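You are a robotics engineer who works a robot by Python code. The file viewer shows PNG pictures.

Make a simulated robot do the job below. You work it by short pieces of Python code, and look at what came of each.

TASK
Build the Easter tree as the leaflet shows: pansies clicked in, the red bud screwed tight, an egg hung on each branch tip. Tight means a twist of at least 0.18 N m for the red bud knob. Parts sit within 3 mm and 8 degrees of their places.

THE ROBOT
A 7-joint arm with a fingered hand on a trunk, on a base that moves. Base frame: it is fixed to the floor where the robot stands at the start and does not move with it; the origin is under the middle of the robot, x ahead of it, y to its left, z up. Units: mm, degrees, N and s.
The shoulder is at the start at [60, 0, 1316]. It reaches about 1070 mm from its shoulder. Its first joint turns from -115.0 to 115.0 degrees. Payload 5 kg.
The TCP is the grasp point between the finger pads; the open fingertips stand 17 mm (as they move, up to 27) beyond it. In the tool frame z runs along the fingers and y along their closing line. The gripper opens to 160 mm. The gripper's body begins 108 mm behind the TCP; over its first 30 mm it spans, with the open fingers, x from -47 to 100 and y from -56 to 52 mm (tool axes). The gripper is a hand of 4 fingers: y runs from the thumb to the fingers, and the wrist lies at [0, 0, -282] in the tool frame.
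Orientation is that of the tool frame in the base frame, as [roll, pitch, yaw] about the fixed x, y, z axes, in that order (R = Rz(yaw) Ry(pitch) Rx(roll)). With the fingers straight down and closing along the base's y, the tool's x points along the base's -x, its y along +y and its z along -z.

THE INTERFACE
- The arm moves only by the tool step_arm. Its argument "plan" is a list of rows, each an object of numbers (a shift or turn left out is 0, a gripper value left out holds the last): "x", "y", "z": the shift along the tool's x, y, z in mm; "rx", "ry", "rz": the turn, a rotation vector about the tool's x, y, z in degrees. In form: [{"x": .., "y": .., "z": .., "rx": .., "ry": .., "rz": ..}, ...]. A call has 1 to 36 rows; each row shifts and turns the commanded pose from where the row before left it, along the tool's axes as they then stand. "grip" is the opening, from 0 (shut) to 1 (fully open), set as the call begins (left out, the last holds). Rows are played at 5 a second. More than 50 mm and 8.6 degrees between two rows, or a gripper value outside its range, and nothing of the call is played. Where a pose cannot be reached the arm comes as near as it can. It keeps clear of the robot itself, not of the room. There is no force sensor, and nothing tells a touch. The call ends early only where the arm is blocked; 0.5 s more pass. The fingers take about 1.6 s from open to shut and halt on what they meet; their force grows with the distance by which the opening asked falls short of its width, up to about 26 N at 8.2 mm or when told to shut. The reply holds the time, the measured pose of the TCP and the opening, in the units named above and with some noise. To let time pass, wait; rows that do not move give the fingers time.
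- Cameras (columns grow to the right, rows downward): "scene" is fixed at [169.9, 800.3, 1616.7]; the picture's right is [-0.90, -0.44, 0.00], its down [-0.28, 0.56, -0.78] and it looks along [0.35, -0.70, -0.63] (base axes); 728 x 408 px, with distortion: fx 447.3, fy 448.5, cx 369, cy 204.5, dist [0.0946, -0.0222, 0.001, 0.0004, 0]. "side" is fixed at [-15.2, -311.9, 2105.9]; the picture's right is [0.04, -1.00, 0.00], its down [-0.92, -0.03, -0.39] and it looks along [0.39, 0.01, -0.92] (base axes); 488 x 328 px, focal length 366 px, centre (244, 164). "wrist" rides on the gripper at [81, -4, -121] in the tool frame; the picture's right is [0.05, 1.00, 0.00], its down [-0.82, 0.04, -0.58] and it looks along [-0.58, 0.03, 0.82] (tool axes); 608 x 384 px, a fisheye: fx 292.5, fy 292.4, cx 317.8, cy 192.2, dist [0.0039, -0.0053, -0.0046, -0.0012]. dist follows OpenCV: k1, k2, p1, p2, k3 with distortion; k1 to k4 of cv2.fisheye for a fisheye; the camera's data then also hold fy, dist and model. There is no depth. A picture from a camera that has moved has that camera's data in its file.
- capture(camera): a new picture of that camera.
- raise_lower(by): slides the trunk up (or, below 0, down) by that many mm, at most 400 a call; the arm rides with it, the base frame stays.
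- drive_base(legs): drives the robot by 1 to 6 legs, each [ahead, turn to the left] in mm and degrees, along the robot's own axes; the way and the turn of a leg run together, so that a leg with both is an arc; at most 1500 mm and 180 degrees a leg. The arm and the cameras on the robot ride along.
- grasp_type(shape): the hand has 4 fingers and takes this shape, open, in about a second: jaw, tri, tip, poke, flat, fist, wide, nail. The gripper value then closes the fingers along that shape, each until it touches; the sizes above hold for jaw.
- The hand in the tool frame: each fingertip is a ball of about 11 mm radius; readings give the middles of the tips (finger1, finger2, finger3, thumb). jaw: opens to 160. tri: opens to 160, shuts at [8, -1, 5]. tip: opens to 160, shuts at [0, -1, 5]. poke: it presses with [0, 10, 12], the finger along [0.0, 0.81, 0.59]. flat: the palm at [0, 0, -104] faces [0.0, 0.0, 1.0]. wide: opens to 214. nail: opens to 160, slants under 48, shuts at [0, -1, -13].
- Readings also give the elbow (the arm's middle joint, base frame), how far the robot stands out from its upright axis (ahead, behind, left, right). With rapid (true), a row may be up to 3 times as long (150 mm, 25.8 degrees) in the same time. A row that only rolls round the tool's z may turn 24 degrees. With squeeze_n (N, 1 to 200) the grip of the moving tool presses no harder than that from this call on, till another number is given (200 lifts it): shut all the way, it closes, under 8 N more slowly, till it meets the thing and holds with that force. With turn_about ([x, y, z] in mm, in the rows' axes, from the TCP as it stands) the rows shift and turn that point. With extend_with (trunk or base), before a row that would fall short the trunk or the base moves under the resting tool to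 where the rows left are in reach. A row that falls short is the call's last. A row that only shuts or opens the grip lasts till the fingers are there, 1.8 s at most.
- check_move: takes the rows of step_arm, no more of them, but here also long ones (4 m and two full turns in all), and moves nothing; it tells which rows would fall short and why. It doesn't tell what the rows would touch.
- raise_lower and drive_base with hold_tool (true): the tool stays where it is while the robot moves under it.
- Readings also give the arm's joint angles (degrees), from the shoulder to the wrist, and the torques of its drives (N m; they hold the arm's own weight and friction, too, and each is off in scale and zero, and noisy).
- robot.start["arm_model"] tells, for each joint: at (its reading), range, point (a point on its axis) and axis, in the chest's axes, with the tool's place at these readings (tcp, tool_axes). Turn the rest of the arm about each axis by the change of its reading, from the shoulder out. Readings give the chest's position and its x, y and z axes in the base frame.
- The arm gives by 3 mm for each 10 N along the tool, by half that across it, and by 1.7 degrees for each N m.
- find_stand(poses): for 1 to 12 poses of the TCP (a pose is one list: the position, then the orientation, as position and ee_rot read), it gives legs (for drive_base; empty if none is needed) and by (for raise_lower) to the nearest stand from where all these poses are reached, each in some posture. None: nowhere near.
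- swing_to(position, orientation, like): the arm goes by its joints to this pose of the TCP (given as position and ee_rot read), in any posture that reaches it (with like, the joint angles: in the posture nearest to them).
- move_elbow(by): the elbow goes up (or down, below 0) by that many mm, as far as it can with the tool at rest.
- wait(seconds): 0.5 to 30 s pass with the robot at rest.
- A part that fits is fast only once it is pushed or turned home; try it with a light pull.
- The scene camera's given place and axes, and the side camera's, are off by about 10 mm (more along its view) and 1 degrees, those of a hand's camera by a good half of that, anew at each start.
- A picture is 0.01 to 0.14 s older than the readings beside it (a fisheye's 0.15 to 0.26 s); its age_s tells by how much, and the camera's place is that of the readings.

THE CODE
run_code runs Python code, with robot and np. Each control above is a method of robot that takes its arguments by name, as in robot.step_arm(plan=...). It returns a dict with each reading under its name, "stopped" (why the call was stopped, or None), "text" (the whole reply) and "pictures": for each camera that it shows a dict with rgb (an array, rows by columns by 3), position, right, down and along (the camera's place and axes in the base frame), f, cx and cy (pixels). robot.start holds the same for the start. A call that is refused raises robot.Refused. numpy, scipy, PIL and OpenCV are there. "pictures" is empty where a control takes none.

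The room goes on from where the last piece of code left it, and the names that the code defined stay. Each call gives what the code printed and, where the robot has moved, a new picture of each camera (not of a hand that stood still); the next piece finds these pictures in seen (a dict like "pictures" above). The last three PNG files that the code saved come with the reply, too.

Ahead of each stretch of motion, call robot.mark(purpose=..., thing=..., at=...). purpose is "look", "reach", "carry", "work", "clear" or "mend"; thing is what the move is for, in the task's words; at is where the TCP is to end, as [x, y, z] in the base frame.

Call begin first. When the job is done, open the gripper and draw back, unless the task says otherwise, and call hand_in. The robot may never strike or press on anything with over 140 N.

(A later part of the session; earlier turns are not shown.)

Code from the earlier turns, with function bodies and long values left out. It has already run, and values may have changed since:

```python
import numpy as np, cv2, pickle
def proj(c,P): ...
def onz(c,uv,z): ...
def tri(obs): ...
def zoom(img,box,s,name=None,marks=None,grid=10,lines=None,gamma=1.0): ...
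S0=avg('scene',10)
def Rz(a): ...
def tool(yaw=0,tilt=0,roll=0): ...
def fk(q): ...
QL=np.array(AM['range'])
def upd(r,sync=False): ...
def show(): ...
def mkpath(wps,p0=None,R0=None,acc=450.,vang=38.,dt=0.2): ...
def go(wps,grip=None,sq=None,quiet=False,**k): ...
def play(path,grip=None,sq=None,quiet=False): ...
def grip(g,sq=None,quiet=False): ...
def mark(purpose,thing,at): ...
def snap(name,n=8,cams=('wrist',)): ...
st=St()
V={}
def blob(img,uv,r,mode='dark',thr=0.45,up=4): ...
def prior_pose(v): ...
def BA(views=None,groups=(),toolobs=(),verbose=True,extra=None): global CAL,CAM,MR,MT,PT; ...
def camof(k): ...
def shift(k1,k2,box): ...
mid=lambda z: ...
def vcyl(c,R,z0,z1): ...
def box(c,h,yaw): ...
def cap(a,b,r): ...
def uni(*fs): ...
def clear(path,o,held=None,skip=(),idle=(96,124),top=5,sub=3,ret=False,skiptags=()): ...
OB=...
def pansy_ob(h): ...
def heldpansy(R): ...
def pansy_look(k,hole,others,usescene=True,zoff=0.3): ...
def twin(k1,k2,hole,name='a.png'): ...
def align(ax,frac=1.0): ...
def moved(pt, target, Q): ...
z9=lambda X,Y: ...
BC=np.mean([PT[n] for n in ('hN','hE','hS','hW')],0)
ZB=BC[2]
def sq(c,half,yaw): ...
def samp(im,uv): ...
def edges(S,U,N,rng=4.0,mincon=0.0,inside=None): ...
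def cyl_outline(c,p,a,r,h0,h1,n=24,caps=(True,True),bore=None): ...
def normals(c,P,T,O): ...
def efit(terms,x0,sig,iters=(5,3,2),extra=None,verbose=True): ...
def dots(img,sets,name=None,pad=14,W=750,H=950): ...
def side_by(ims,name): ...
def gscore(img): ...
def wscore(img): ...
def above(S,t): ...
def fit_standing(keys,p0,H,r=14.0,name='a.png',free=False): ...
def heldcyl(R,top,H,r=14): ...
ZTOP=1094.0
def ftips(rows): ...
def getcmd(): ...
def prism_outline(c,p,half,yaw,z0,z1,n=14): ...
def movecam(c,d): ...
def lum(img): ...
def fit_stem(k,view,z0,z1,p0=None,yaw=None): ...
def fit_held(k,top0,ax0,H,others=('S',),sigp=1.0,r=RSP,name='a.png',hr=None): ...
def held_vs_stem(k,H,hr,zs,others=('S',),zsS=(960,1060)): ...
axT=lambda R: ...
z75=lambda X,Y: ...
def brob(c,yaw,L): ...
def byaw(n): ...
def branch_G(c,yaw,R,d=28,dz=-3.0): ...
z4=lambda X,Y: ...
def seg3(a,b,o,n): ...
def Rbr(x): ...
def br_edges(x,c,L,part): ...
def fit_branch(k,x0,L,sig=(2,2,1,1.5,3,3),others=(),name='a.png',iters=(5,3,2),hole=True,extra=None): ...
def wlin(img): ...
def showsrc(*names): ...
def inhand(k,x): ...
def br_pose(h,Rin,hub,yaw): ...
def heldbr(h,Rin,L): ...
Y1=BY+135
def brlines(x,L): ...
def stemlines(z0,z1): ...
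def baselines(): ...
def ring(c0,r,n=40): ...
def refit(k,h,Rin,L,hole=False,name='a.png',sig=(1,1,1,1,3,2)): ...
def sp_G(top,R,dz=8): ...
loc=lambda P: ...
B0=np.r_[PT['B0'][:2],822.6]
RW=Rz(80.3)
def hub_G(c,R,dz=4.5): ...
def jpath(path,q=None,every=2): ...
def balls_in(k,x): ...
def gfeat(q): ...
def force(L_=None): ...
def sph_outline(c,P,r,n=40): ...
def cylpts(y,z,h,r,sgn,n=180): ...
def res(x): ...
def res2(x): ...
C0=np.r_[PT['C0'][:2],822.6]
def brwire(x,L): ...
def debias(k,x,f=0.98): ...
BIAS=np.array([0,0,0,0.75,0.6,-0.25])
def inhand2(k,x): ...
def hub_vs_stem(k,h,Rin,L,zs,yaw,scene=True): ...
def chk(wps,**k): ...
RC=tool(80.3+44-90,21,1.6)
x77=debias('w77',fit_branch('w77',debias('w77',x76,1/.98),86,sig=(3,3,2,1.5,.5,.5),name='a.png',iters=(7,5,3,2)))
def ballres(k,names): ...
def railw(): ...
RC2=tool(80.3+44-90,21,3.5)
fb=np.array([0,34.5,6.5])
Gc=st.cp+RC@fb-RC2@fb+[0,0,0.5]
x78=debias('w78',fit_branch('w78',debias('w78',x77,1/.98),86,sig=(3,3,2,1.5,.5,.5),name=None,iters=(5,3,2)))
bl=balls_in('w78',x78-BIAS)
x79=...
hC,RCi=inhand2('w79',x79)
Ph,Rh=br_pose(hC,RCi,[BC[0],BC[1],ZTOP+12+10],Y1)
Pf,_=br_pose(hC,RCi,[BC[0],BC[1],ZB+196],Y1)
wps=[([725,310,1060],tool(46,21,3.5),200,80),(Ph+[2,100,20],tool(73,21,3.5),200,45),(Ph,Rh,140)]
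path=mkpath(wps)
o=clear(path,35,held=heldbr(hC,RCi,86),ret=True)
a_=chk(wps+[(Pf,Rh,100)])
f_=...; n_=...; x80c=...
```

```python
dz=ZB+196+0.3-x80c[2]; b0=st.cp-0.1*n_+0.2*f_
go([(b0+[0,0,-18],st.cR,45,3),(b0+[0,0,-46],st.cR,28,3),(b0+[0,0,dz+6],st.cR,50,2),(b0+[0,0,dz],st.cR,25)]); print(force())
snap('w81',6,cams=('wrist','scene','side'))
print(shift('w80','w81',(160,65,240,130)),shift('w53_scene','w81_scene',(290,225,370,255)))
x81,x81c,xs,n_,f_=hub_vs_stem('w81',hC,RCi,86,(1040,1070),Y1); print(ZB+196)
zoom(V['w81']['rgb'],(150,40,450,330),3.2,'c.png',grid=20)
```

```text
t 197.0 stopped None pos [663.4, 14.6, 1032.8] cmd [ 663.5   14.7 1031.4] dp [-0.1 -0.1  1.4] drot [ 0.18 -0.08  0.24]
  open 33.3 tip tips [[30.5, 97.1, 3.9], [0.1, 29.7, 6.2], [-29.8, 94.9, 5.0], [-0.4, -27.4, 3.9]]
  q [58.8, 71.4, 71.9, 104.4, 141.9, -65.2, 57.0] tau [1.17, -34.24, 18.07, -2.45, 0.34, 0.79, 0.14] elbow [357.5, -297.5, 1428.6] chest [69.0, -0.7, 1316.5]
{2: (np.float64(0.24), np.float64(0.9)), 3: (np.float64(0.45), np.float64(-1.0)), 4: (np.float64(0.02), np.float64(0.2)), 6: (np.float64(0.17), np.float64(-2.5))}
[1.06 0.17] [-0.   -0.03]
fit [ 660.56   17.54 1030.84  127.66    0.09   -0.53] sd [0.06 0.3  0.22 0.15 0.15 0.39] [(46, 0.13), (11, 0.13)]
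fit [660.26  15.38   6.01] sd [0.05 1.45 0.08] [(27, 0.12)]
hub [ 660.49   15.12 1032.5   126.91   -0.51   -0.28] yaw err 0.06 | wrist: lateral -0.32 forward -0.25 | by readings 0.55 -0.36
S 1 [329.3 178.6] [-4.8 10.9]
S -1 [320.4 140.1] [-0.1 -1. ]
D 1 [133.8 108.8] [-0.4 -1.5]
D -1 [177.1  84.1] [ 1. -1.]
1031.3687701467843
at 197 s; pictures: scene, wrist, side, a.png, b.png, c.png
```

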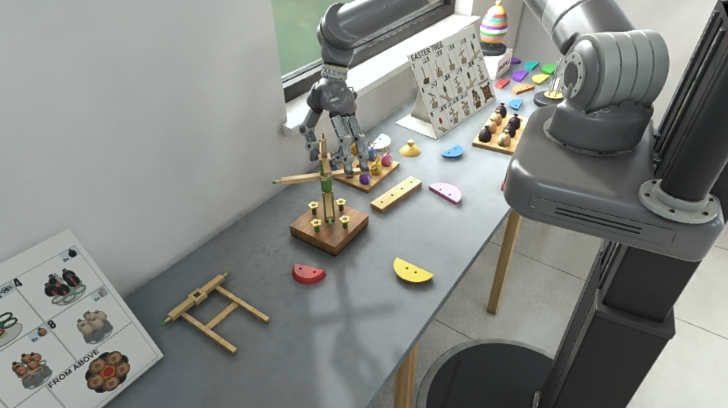

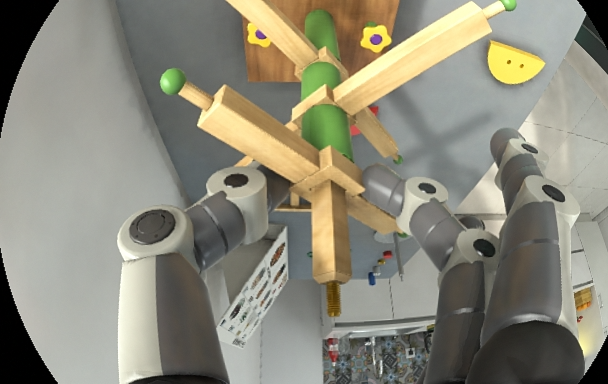

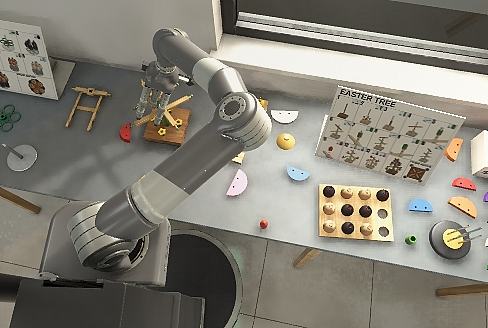

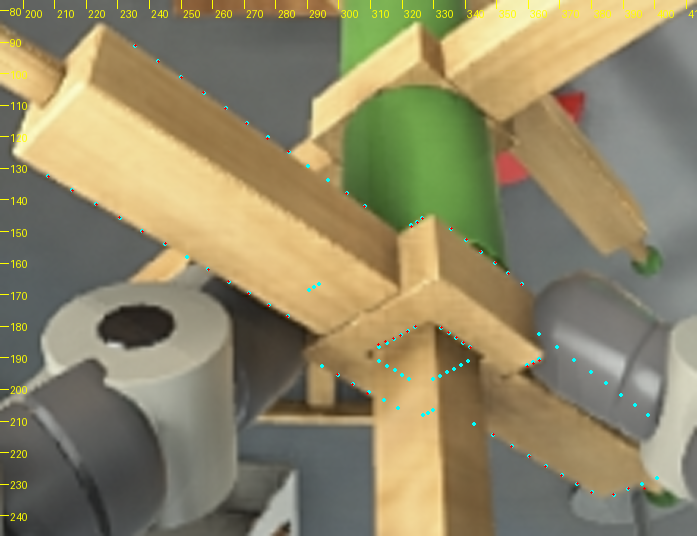

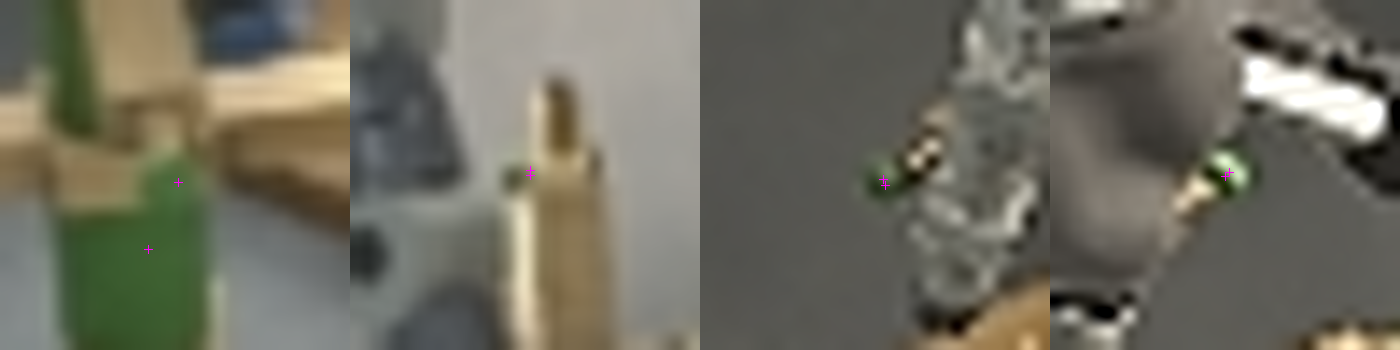

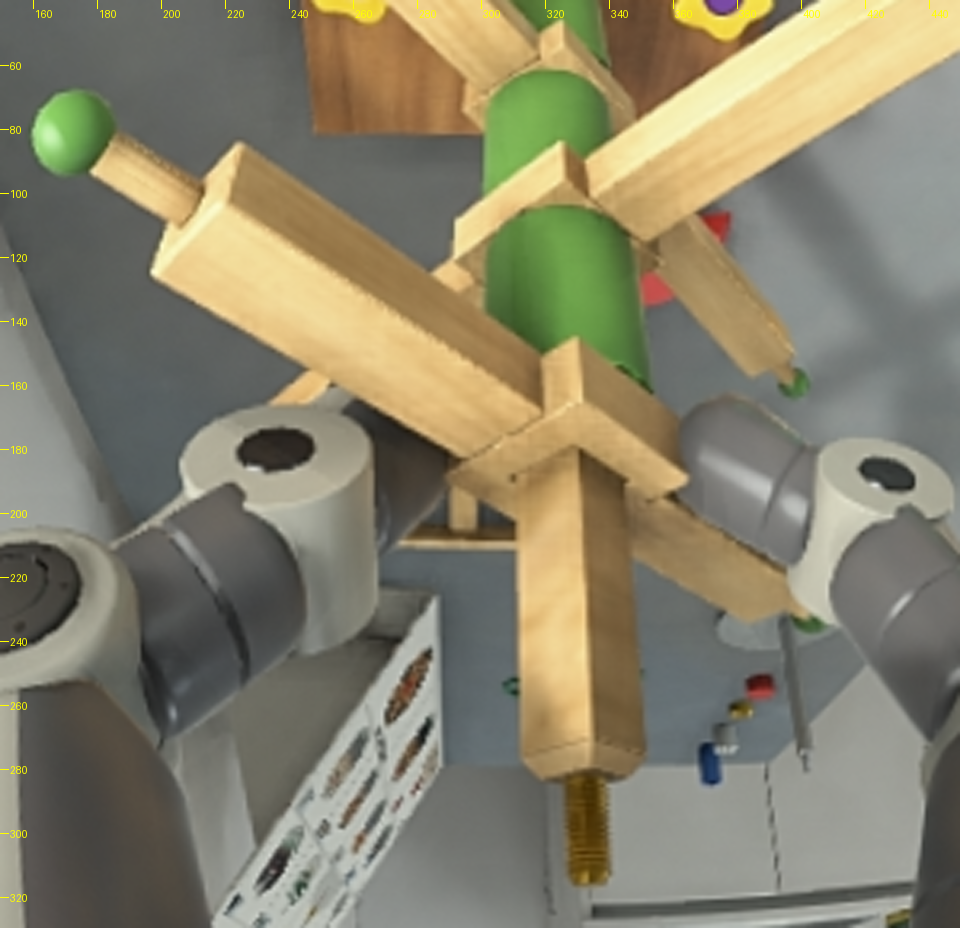

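```python
OB['br3']=brob(np.r_[BC[:2],ZB+196],127,86)
s3=np.r_[PT['s3'][:2],835.7]
_,_,pts,_=fk(st.q); print('arm',np.linalg.norm(pts[3]-pts[1]),np.linalg.norm(pts[5]-pts[3]),pts[1]+st.chest,QL.T)
for tl in (36,42,48):
  for hd in (-110,-100,-90,-80,-70,-60):
    R=tool(hd,tl); G=sp_G(s3,R,9); o=clear([(G,R),(G+[0,0,.1],R)],41,idle=(110,124),skip=('s3',),ret=True)
    print(tl,hd,round(np.linalg.norm(G-282*R[:,2]-pts[1]-st.chest)),[(a,b,c) for a,b,c,d in o[:3]])
side_by([zoom(V['w81_side']['rgb'],(370,185,488,285),7,marks=proj(CAM['D'],[s3])),zoom(V['w57_side']['rgb'],(300,165,488,285),4)],'a.png')
```

```text
arm 388.84825966719285 395.0587768549671 [ 129.00098625   -0.59995125 1316.6       ] [[-112.  -18. -147.    2. -164. -164. -172.]
 [ 112.  155.  147.  147.  164.  164.  172.]]
36 -110 794 [(-8.3, 'blue2', 'idle30'), (-0.3, 'eggs2', 'cam'), (4.2, 'table', 'idle30')]
36 -100 781 [(-7.3, 'eggs2', 'idleP30'), (4.2, 'table', 'idle30'), (9.0, 'blue2', 'idle30')]
36 -90 774 [(-16.2, 'eggs2', 'idle30'), (4.2, 'table', 'idle30'), (26.8, 'blue2', 'idle-30')]
36 -80 773 [(-23.8, 'eggs2', 'idle30'), (4.2, 'table', 'idle30'), (28.4, 'blue2', 'idle-30')]
36 -70 778 [(-33.4, 'eggs2', 'idle30'), (4.2, 'table', 'idle30'), (37.4, 'blue2', 'idle-30')]
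36 -60 788 [(-44.9, 'eggs2', 'idle30'), (4.2, 'table', 'idle30'), (51.4, 'blue2', 'idle-30')]
42 -110 782 [(-15.7, 'eggs2', 'cam'), (-11.2, 'blue2', 'idle30'), (1.3, 'table', 'idle30')]
42 -100 768 [(-13.7, 'eggs2', 'idleP30'), (1.3, 'table', 'idle30'), (7.7, 'blue2', 'idle30')]
42 -90 759 [(-21.3, 'eggs2', 'idleP30'), (1.3, 'table', 'idle30'), (27.4, 'blue2', 'idle30')]
42 -80 758 [(-28.0, 'eggs2', 'idle30'), (1.3, 'table', 'idle30'), (31.0, 'blue2', 'idle-30')]
42 -70 763 [(-35.8, 'eggs2', 'idle30'), (1.3, 'table', 'idle30'), (40.5, 'blue2', 'idle-30')]
42 -60 776 [(-44.1, 'eggs2', 'idle30'), (1.3, 'table', 'idle30'), (52.1, 'stand', 'ttip')]
48 -110 774 [(-27.5, 'eggs2', 'cam'), (-12.4, 'blue2', 'idle30'), (-1.5, 'table', 'idle30')]
48 -100 757 [(-20.9, 'eggs2', 'idleP30'), (-1.5, 'table', 'idle30'), (6.2, 'blue2', 'idle30')]
48 -90 748 [(-26.0, 'eggs2', 'idleP30'), (-1.5, 'table', 'idle30'), (25.8, 'blue2', 'idle30')]
48 -80 747 [(-32.5, 'eggs2', 'idle30'), (-1.5, 'table', 'idle30'), (33.5, 'blue2', 'idle-30')]
48 -70 753 [(-37.7, 'eggs2', 'idle30'), (-1.5, 'table', 'idle30'), (43.6, 'blue2', 'idle-30')]
48 -60 766 [(-42.4, 'eggs2', 'idle30'), (-1.5, 'table', 'idle30'), (52.2, 'stand', 'ttip')]
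at 197 s; pictures: a.png
```

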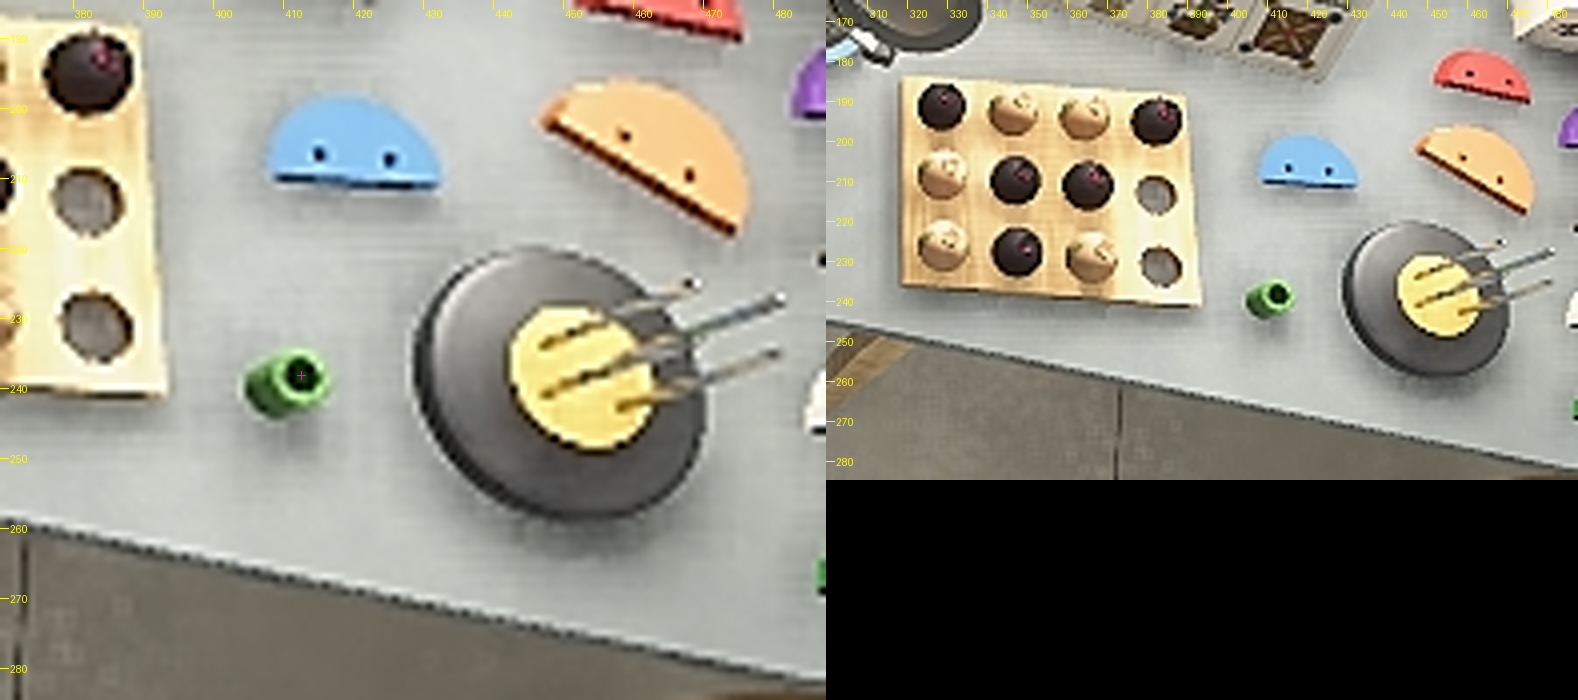

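```python
side_by([zoom(V['w81_side']['rgb'],(310,175,440,250),7),zoom(V['w68_scene']['rgb'],(465,70,585,160),6)],'a.png')
zoom(S0['rgb'],(465,70,585,160),10,'b.png')
D=CAM['D']
for uv in [(318.5,183.5),(389.5,188.3),(393.5,240.5),(319,235.5)]: print(onz(D,uv,815).round(0))
for uv in [(382,195),(364.5,211),(365.5,229),(347,227.5),(329,226),(329,191)]: print(onz(D,uv,835).round(0))
print(onz(D,(407.5,209.5),812).round(0),onz(D,(431.5,210.5),812).round(0),onz(D,(418,198),812).round(0))
```

```text
[ 436. -577.  815.]
[ 426. -840.  815.]
[ 232. -832.  815.]
[ 241. -571.  815.]
[ 392. -802.  835.]
[ 330. -733.  835.]
[ 265. -731.  835.]
[ 268. -666.  835.]
[ 271. -603.  835.]
[ 401. -610.  835.]
[ 348. -898.  812.] [ 347. -985.  812.] [ 393. -942.  812.]
at 197 s; pictures: a.png, b.png
```

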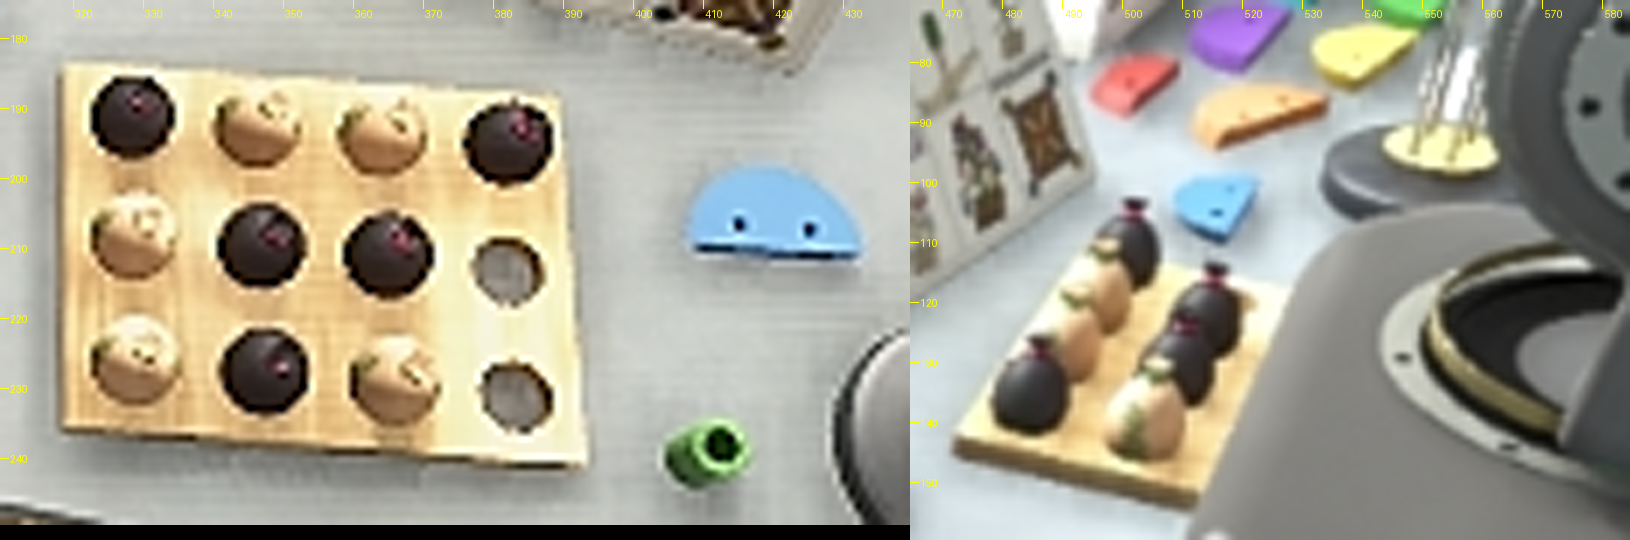

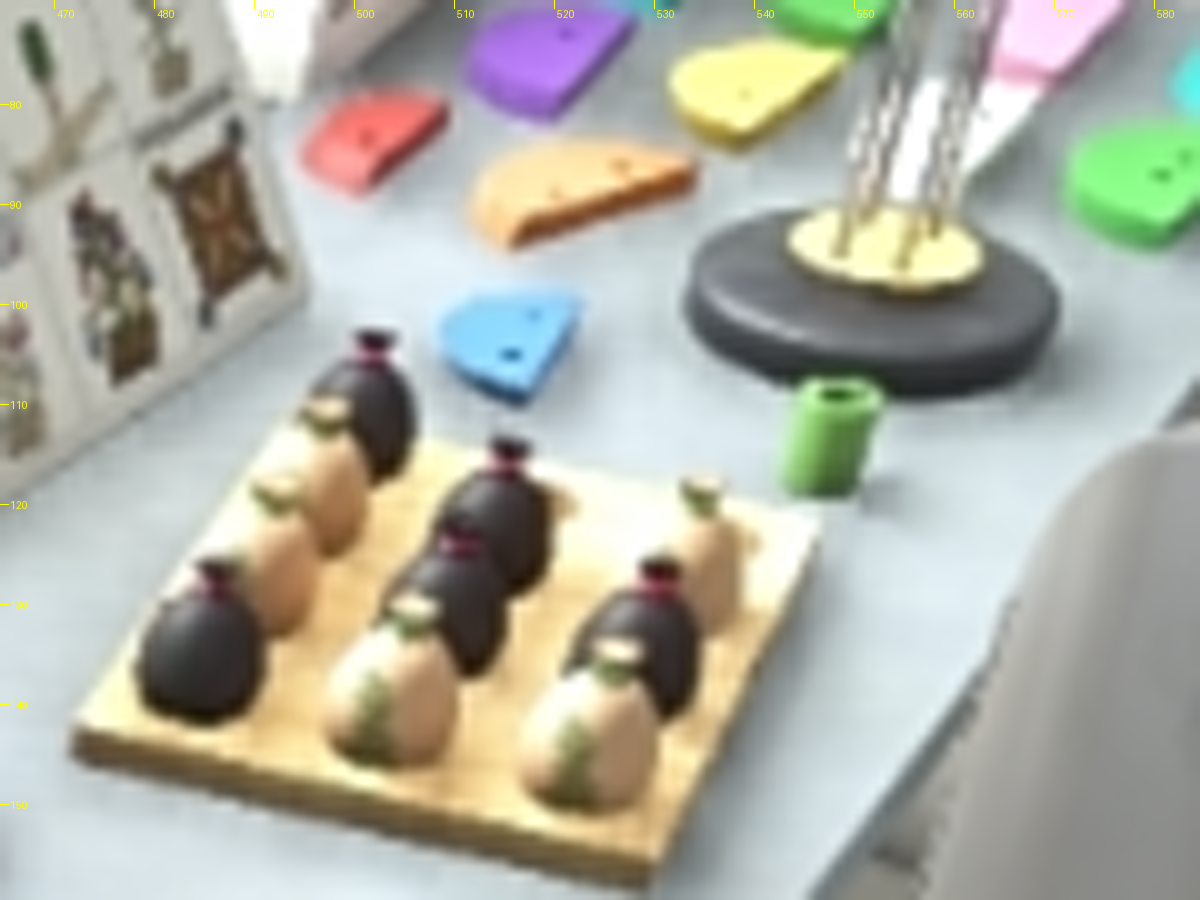

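```python
S_=CAM['S']
for a_,b_ in [((502,103.5),(383,192.3)),((515.5,114),(366.3,208)),((534.7,118.5),(367.3,227.5)),((530.5,126.3),(348.5,226.5)),((486,126.3),(329.5,189.3))]: print(tri([(S_,a_),(D,b_)]))
print(tri([(S_,(546.5,120.8)),(D,(393.5,240.5))]),tri([(S_,(472,142)),(D,(318.5,183.5))]))
eg2=[(392,-802),(330,-733),(265,-731),(268,-666),(271,-603),(333,-668),(336,-605),(401,-610),(398,-674),(395,-738)]
OB['eggs2']=uni(box([334,-705,807],(98,131,7.5),-2.2),*[uni(cap((x,y,832),(x,y,840),23),cap((x,y,850),(x,y,870),9)) for x,y in eg2])
OB['blue2']=uni(box([370,-941,806],(24,45,6.5),-1))
for tl in (34,38,42):
  for hd in (-105,-100,-95,-90,-85,-80,-70):
    R=tool(hd,tl); G=sp_G(s3,R,8); o=clear([(G,R),(G+[0,0,.1],R)],41,idle=(104,114,124),skip=('s3','table'),ret=True)
    print(tl,hd,round(np.linalg.norm(G-282*R[:,2]-pts[1]-st.chest)),[(a,b,c) for a,b,c,d in o[:3]])
```

```text
(array([ 391.55492203, -792.95569318,  870.87241109]), [array([0.2, 0.1]), array([ 0. , -0.2])])
(array([ 331.16877025, -728.2148262 ,  871.46744311]), [array([0.1, 0. ]), array([ 0., -0.])])
(array([ 264.77272996, -726.67719094,  868.06580301]), [array([0.5, 0.2]), array([ 0. , -0.5])])
(array([ 266.60053305, -662.43242577,  868.868919  ]), [array([0.7, 0.3]), array([ 0.1, -0.7])])
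(array([ 399.6001978 , -604.87316597,  867.43132034]), [array([0.8, 0.4]), array([ 0. , -0.8])])
(array([ 231.79880668, -831.08528357,  817.57724239]), [array([0.1, 0. ]), array([ 0., -0.])]) (array([ 435.01142663, -576.91618343,  815.32685639]), [array([-0.1, -0.1]), array([0. , 0.2])])
34 -105 792 [(-5.8, 'blue2', 'idle30'), (0.5, 'eggs2', 'cam'), (59.2, 'stand', 'ftip')]
34 -100 787 [(1.2, 'eggs2', 'cam'), (3.0, 'blue2', 'idle30'), (62.0, 'stand', 'ftip')]
34 -95 783 [(1.2, 'eggs2', 'cam'), (12.3, 'blue2', 'idle30'), (64.7, 'stand', 'ftip')]
34 -90 780 [(5.9, 'eggs2', 'cam'), (21.6, 'blue2', 'idle30'), (67.4, 'stand', 'ftip')]
34 -85 779 [(3.7, 'eggs2', 'idle30'), (25.6, 'blue2', 'idle-30'), (66.5, 'stand', 'ttip')]
34 -80 779 [(-3.7, 'eggs2', 'idle30'), (25.5, 'blue2', 'idle-30'), (63.6, 'stand', 'ttip')]
34 -70 783 [(-10.1, 'eggs2', 'idle30'), (30.4, 'blue2', 'idle-30'), (57.8, 'stand', 'ttip')]
38 -105 782 [(-7.8, 'eggs2', 'cam'), (-7.4, 'blue2', 'idle30'), (59.2, 'stand', 'ftip')]
38 -100 776 [(-7.0, 'eggs2', 'cam'), (1.9, 'blue2', 'idle30'), (61.9, 'stand', 'ftip')]
38 -95 772 [(-7.0, 'eggs2', 'cam'), (11.2, 'blue2', 'idle30'), (64.6, 'stand', 'ftip')]
38 -90 769 [(-0.3, 'eggs2', 'cam'), (20.5, 'blue2', 'idle30'), (67.4, 'stand', 'ftip')]
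38 -85 767 [(2.0, 'eggs2', 'idle30'), (27.0, 'blue2', 'idle-30'), (66.6, 'stand', 'ttip')]
38 -80 767 [(-4.9, 'eggs2', 'idle30'), (27.1, 'blue2', 'idle-30'), (63.7, 'stand', 'ttip')]
38 -70 772 [(-12.0, 'eggs2', 'idle30'), (32.4, 'blue2', 'idle-30'), (57.9, 'stand', 'ttip')]
42 -105 774 [(-16.0, 'eggs2', 'cam'), (-8.4, 'blue2', 'idle30'), (59.1, 'stand', 'ftip')]
42 -100 767 [(-15.6, 'eggs2', 'cam'), (0.8, 'blue2', 'idle30'), (61.9, 'stand', 'ftip')]
42 -95 762 [(-14.9, 'eggs2', 'cam'), (10.2, 'blue2', 'idle30'), (64.6, 'stand', 'ftip')]
42 -90 759 [(-4.9, 'eggs2', 'cam'), (19.5, 'blue2', 'idle30'), (67.3, 'stand', 'ftip')]
42 -85 757 [(0.3, 'eggs2', 'idle30'), (28.4, 'blue2', 'idle-30'), (66.6, 'stand', 'ttip')]
42 -80 758 [(-5.3, 'eggs2', 'idle30'), (28.6, 'blue2', 'idle-30'), (63.7, 'stand', 'ttip')]
42 -70 763 [(-13.8, 'eggs2', 'idle30'), (34.4, 'blue2', 'idle-30'), (57.9, 'stand', 'ttip')]
at 197 s; pictures: none, as the robot has not moved
```

```python
for tl,dn in ((30,140),(28,180),(27,220)):
  for hd in (-94,-90,-87):
    R=tool(hd,tl,2); G=sp_G(s3,R,8); o=clear([(G,R),(G+[0,0,.1],R)],41,idle=(104,114,124),skip=('s3','table'),ret=True)
    print(tl,hd,round(np.linalg.norm(G+[0,0,dn]-282*R[:,2]-pts[1]-st.chest)),[(a,b,c) for a,b,c,d in o[:3]])
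DN=150; Rs=tool(-90,30,2); G=sp_G(s3,Rs,8); Hv=G+[0,10,48]
f_=Rz(81)[:,0]
wps=[(st.cp+[0,0,26]-2*f_,st.cR,90,12),(st.cp+[0,0,40]-75*f_,tool(76,22),180,35),([520,-330,1080],tool(5,26),220,90),([320,-720,1060],tool(-65,30),220,70),(Hv+[0,0,DN],Rs,200)]
path=mkpath(wps,vang=42); clear(path[3:],41); print(len(path),chk(wps,vang=42),chk(wps+[(G+[0,0,DN],Rs,60)],vang=42))
```

```text
30 -94 762 [(12.6, 'eggs2', 'cam'), (17.7, 'blue2', 'idle30'), (65.9, 'stand', 'ftip')]
30 -90 761 [(12.6, 'eggs2', 'idle30'), (25.0, 'blue2', 'idle30'), (68.1, 'stand', 'ftip')]
30 -87 760 [(7.9, 'eggs2', 'idle30'), (27.2, 'blue2', 'idle-30'), (67.0, 'stand', 'ttip')]
28 -94 766 [(17.6, 'eggs2', 'cam'), (18.3, 'blue2', 'idle30'), (65.9, 'stand', 'ftip')]
28 -90 765 [(13.1, 'eggs2', 'idle30'), (25.4, 'blue2', 'idle30'), (68.1, 'stand', 'ftip')]
28 -87 764 [(8.7, 'eggs2', 'idle30'), (26.4, 'blue2', 'idle-30'), (67.0, 'stand', 'ttip')]
27 -94 768 [(18.5, 'blue2', 'idle30'), (19.5, 'eggs2', 'idle30'), (65.9, 'stand', 'ftip')]
27 -90 767 [(13.5, 'eggs2', 'idle30'), (25.7, 'blue2', 'idle30'), (68.1, 'stand', 'ftip')]
27 -87 767 [(9.0, 'eggs2', 'idle30'), (26.0, 'blue2', 'idle-30'), (67.0, 'stand', 'ttip')]
clear [(16.5, 'br3', 'ttip', np.float64(0.0)), (30.4, 'stem', 'ftip', np.float64(0.0)), (43.4, 'sp2', 'ftip', np.float64(0.0)), (60.9, 'br2', 'idle30', np.float64(0.0)), (84.9, 'sp1', 'ftip', np.float64(0.0))]
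29 ok ok
at 197 s; pictures: scene, wrist, side
```

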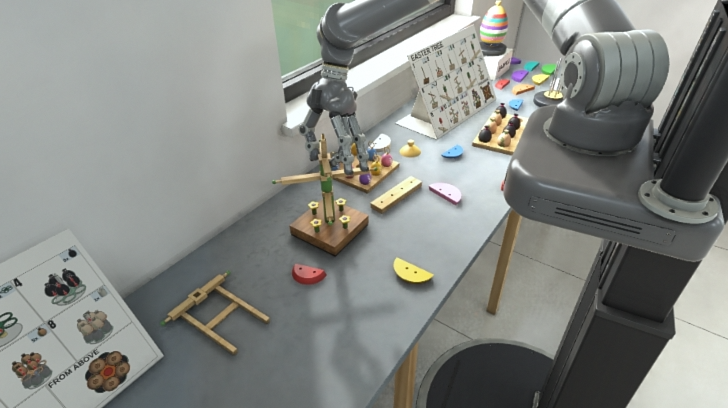

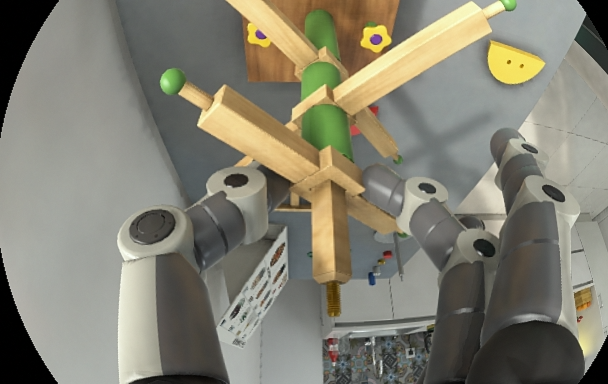

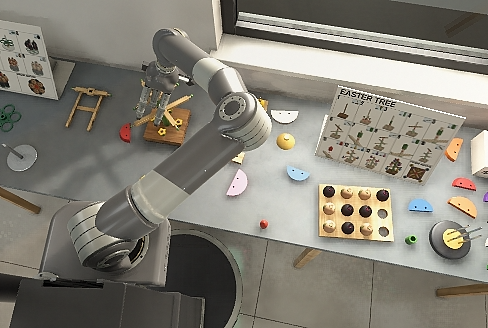

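```python
DN=170; Rs=tool(-93,28,2); G=sp_G(s3,Rs,8); Hv=G+[0,8,48]
wps=[(st.cp+[0,0,26]-2*f_,st.cR,90,12),(st.cp+[0,0,40]-75*f_,tool(76,22),180,35),([520,-330,1085],tool(5,26),220,90),([320,-720,1070],tool(-67,28),220,70),(Hv+[0,0,DN],Rs,200)]
o=clear(mkpath(wps,vang=42)[3:],41,ret=True); a_=chk(wps+[(G+[0,0,DN],Rs,60)],vang=42); print(o[:3],a_)
if a_=='ok' and o[0][0]>12:
    mark('clear','short branch 3',wps[1][0]); grip(47.5/160,quiet=True)
    mark('reach','short spacer',G); go(wps,grip=0.26,vang=42)
    snap('w82',6,cams=('wrist','scene','side'))
    zoom(V['w82_scene']['rgb'],(265,115,385,260),6.5,'b.png',lines=[proj(CAM['S'],l) for l in brlines(np.r_[BC[:2],ZB+196,127,0,0],86)])
    zoom(V['w82']['rgb'],(150,0,608,300),3,'a.png',grid=50,marks=proj(camof('w82'),[s3,[265,-727,870],[331,-728,870],[232,-831,815]]))
```

```text
[(16.5, 'br3', 'ttip', np.float64(0.0)), (30.5, 'stem', 'ftip', np.float64(0.0)), (43.5, 'sp2', 'ftip', np.float64(0.0))] ok
t 204.6 stopped None pos [236.7, -879.8, 1049.4] cmd [ 238.5 -881.  1050.1] dp [-1.8  1.2 -0.7] drot [-0. -0. -0.]
  open 41.5 tip tips [[30.5, 124.8, -15.2], [-0.1, 31.0, 6.9], [-29.5, 124.7, -14.4], [0.2, -33.4, 4.0]]
  q [93.8, 73.4, 33.5, 42.2, 147.8, -52.3, 132.3] tau [2.11, -54.52, 7.77, -8.76, -0.28, 0.97, 0.21] elbow [128.2, -378.7, 1394.1] chest [68.8, -0.3, 1315.7]
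at 205 s; pictures: scene, wrist, side, b.png, a.png
```

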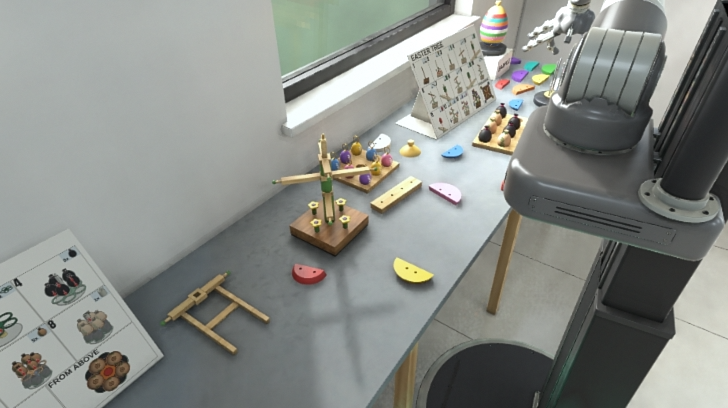

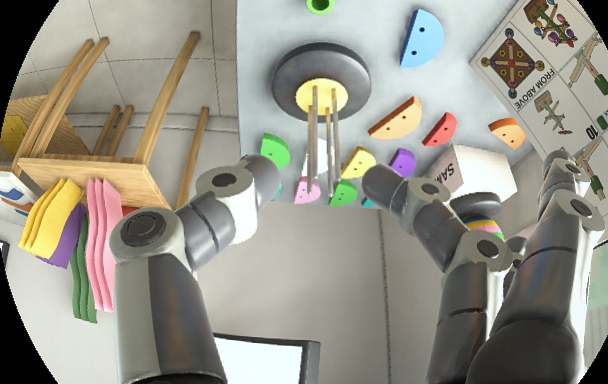

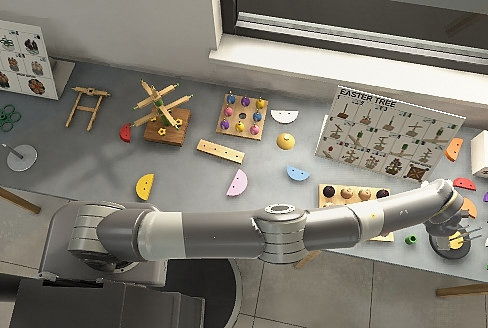

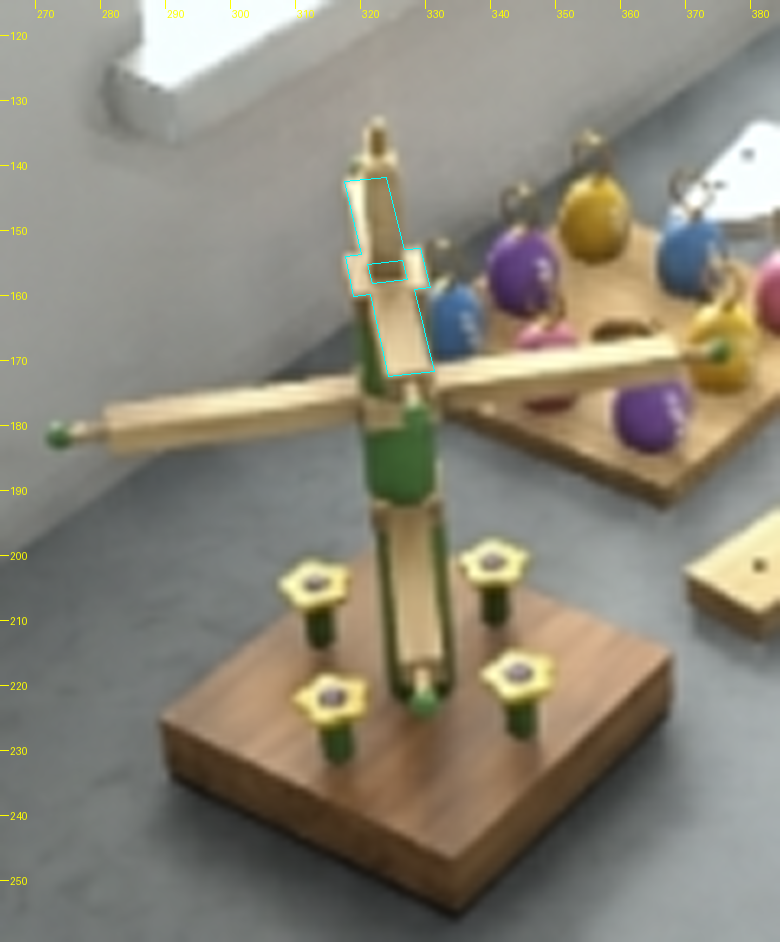

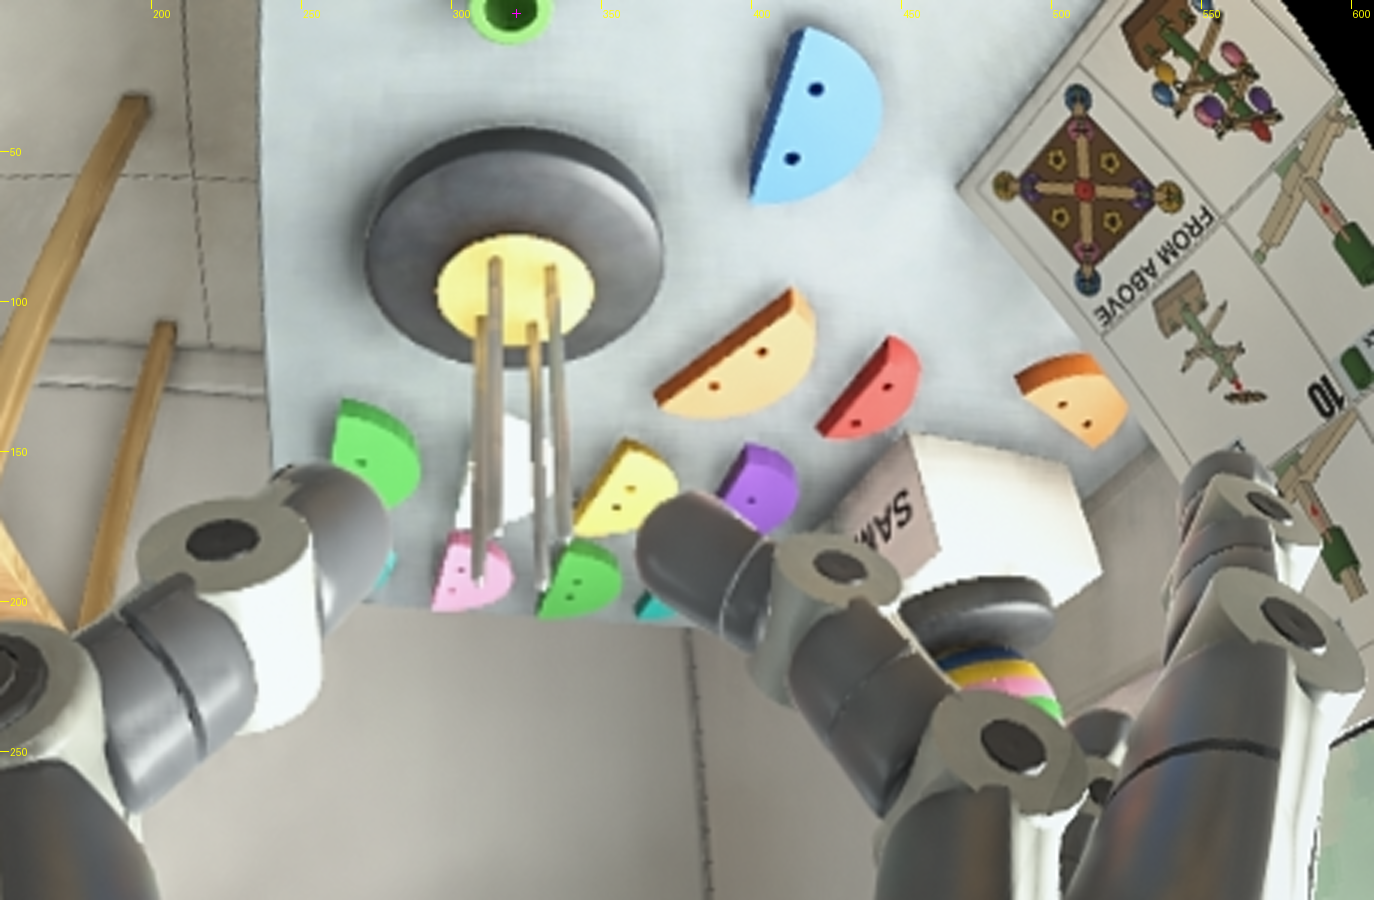

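```python
def trunk(by):
    c0=st.chest.copy(); r=robot.raise_lower(by=by); upd(r); st.cp=st.cp+[0,0,by]; st.log[-1]['cp']=st.cp.copy(); print(r['text'][:200] if r['stopped'] else '', 'chest moved',(st.chest-c0).round(1)); getcmd(); show()
trunk(-DN)
snap('w83',2); snap('w83',8,cams=('wrist','scene','side'))
xs=fit_standing(['w83'],s3,36,r=13.6); print(xs[:3]-s3)
zoom(V['w83']['rgb'],(100,0,608,300),3,'b.png',grid=50,marks=proj(camof('w83'),[s3,[265,-727,870],[331,-728,870],[232,-831,815]]))
```

```text
chest moved [   0.5    0.5 -168.4]
cmd fix [-1.2   0.35 -0.01] [-0.01  -0.027 -0.012] rms 0.37
t 207.3 stopped None pos [237.4, -881.2, 880.6] cmd [ 237.3 -880.6  880.1] dp [ 0.1 -0.6  0.5] drot [0.01 0.12 0.07]
  open 41.5 tip tips [[30.5, 124.8, -15.2], [-0.1, 31.0, 6.9], [-29.5, 124.7, -14.4], [0.2, -33.4, 4.0]]
  q [93.9, 73.3, 33.9, 42.6, 147.2, -52.2, 132.6] tau [1.39, -54.21, 8.59, -9.49, -0.14, 0.95, 0.16] elbow [127.9, -379.5, 1228.8] chest [69.3, 0.2, 1147.3]
fit [ 238.25 -888.82  835.27   13.62   35.89] sd [0.04 0.63 0.54 0.07 0.2 ] [(76, 0.11)]
[-0.26959096  2.51776128 -0.42921729]
at 207 s; pictures: scene, wrist, side, a.png, b.png
```

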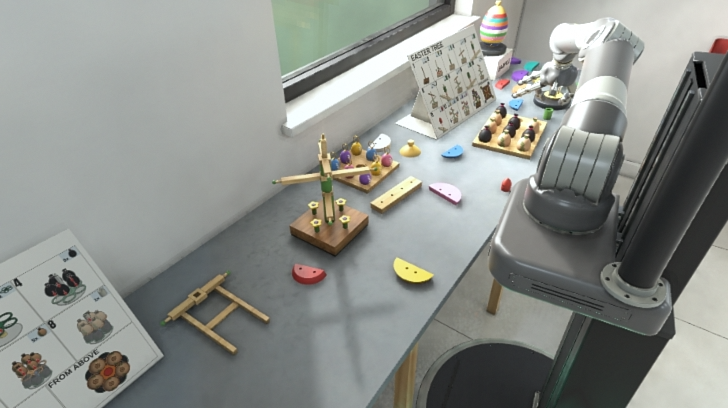

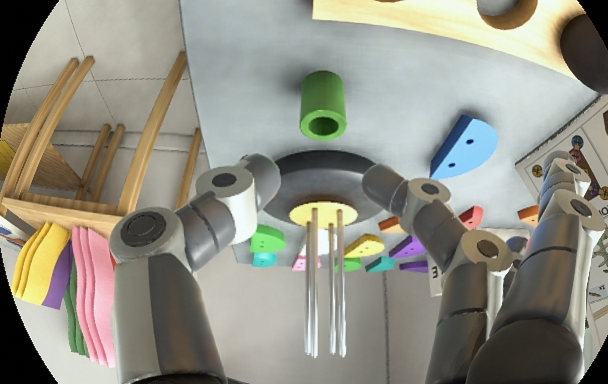

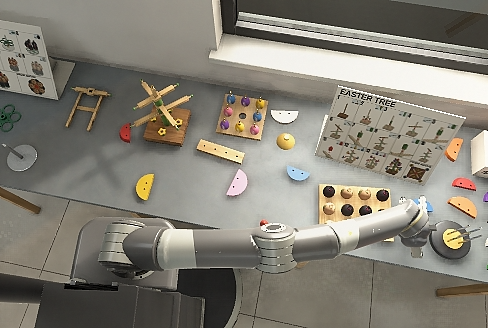

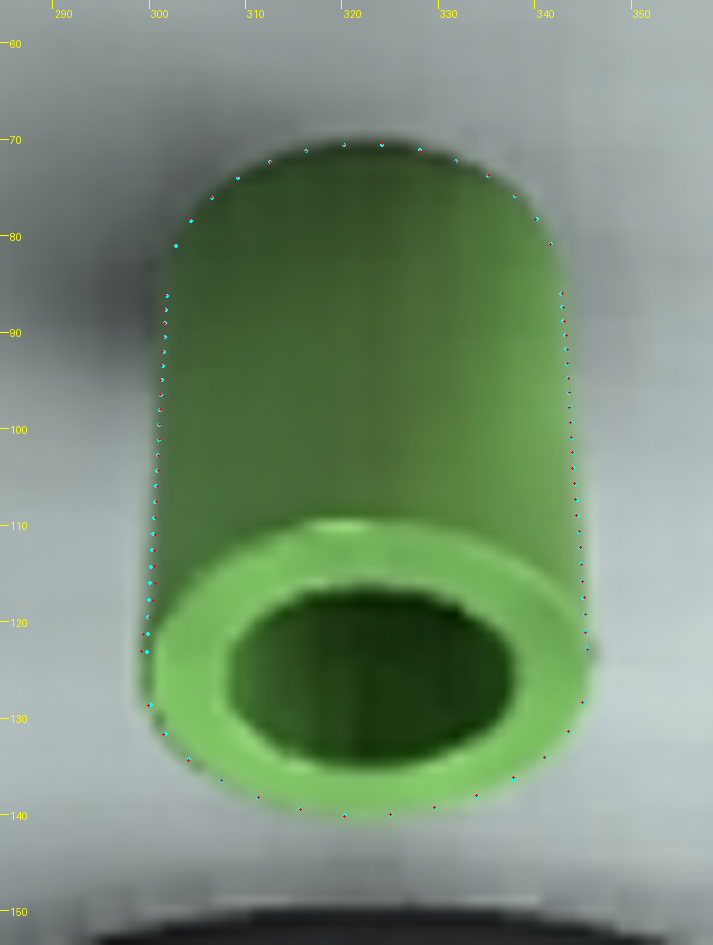

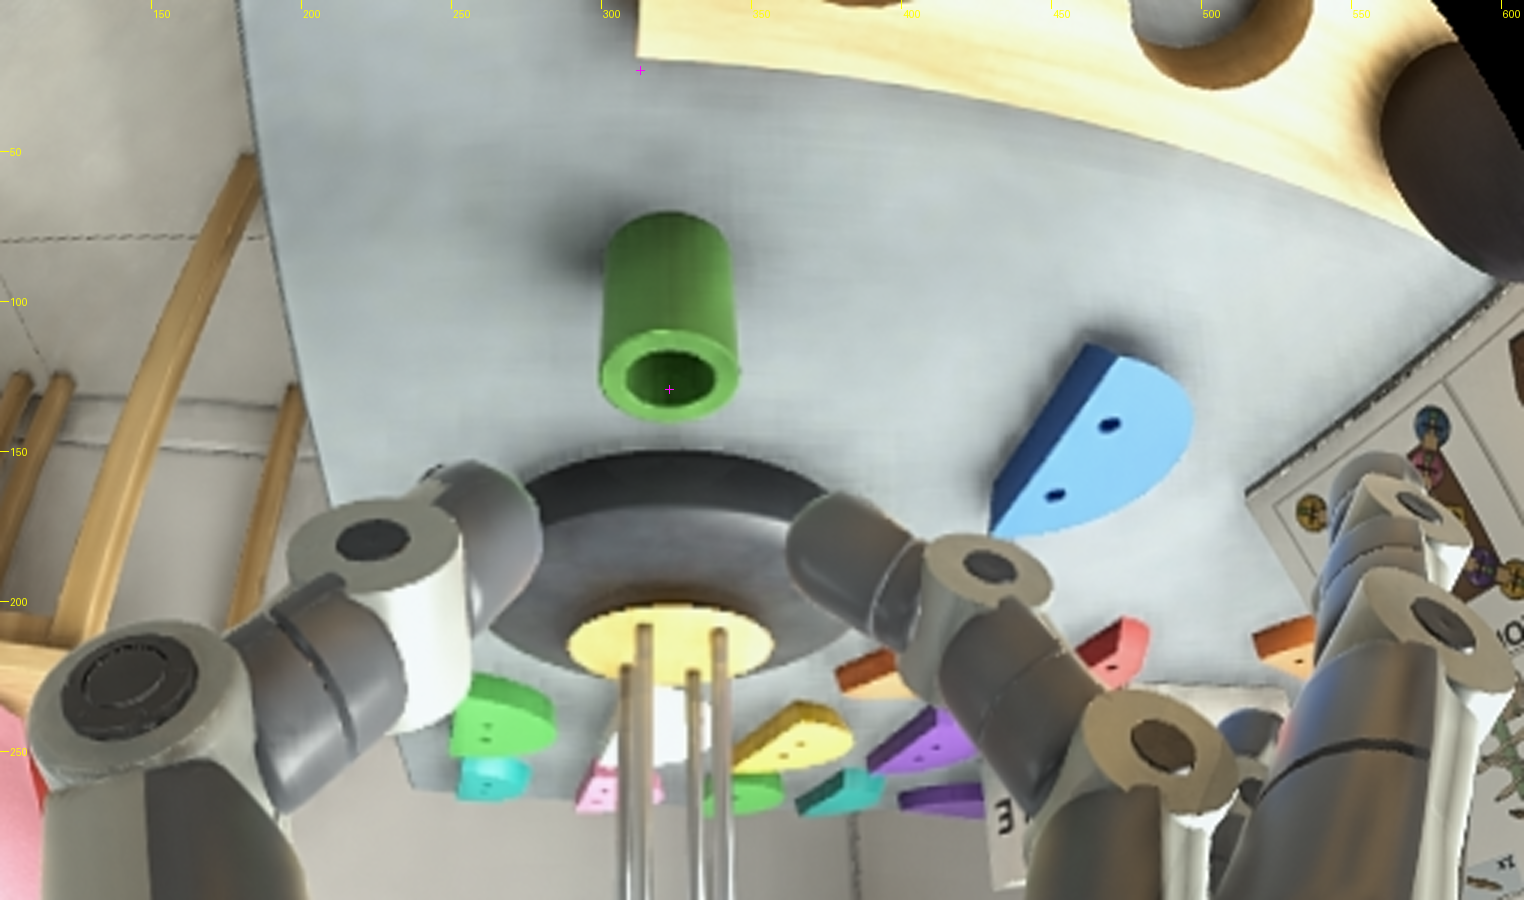

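```python
p,R=prior_pose(V['w83']); d=sp_G(xs[:3],Rs,8.5)-p
Gc=st.cp+d
go([(Gc+[0,1,28],Rs,70,8),(Gc,Rs,55)])
snap('w84',6); print(force())
xs=fit_standing(['w84'],xs[:3],36,r=13.6); p,R=prior_pose(V['w84']); e=xs[:3]-[0,0,8.5]-(p+5*R[:,2]); print('offset',e.round(2))
```

```text
t 208.7 stopped None pos [238.6, -884.1, 829.9] cmd [ 238.2 -885.4  830.8] dp [ 0.4  1.3 -0.9] drot [0.   0.09 0.05]
  open 41.5 tip tips [[30.5, 124.8, -15.2], [-0.1, 31.0, 6.9], [-29.5, 124.7, -14.4], [0.2, -33.4, 4.0]]
  q [93.4, 79.4, 36.4, 38.4, 142.2, -50.8, 132.7] tau [1.43, -54.32, 9.13, -8.7, -0.08, 0.87, 0.09] elbow [130.8, -385.2, 1187.1] chest [70.2, 1.0, 1145.7]
{2: (np.float64(0.75), np.float64(0.9)), 3: (np.float64(-0.19), np.float64(1.2)), 4: (np.float64(-0.05), np.float64(-0.1)), 6: (np.float64(0.11), np.float64(-1.2))}
fit [ 237.93 -888.15  838.61   13.53   36.73] sd [0.03 0.67 0.32 0.07 0.2 ] [(76, 0.12)]
offset [-0.86 -0.33  3.78]
at 209 s; pictures: scene, wrist, side, a.png
```

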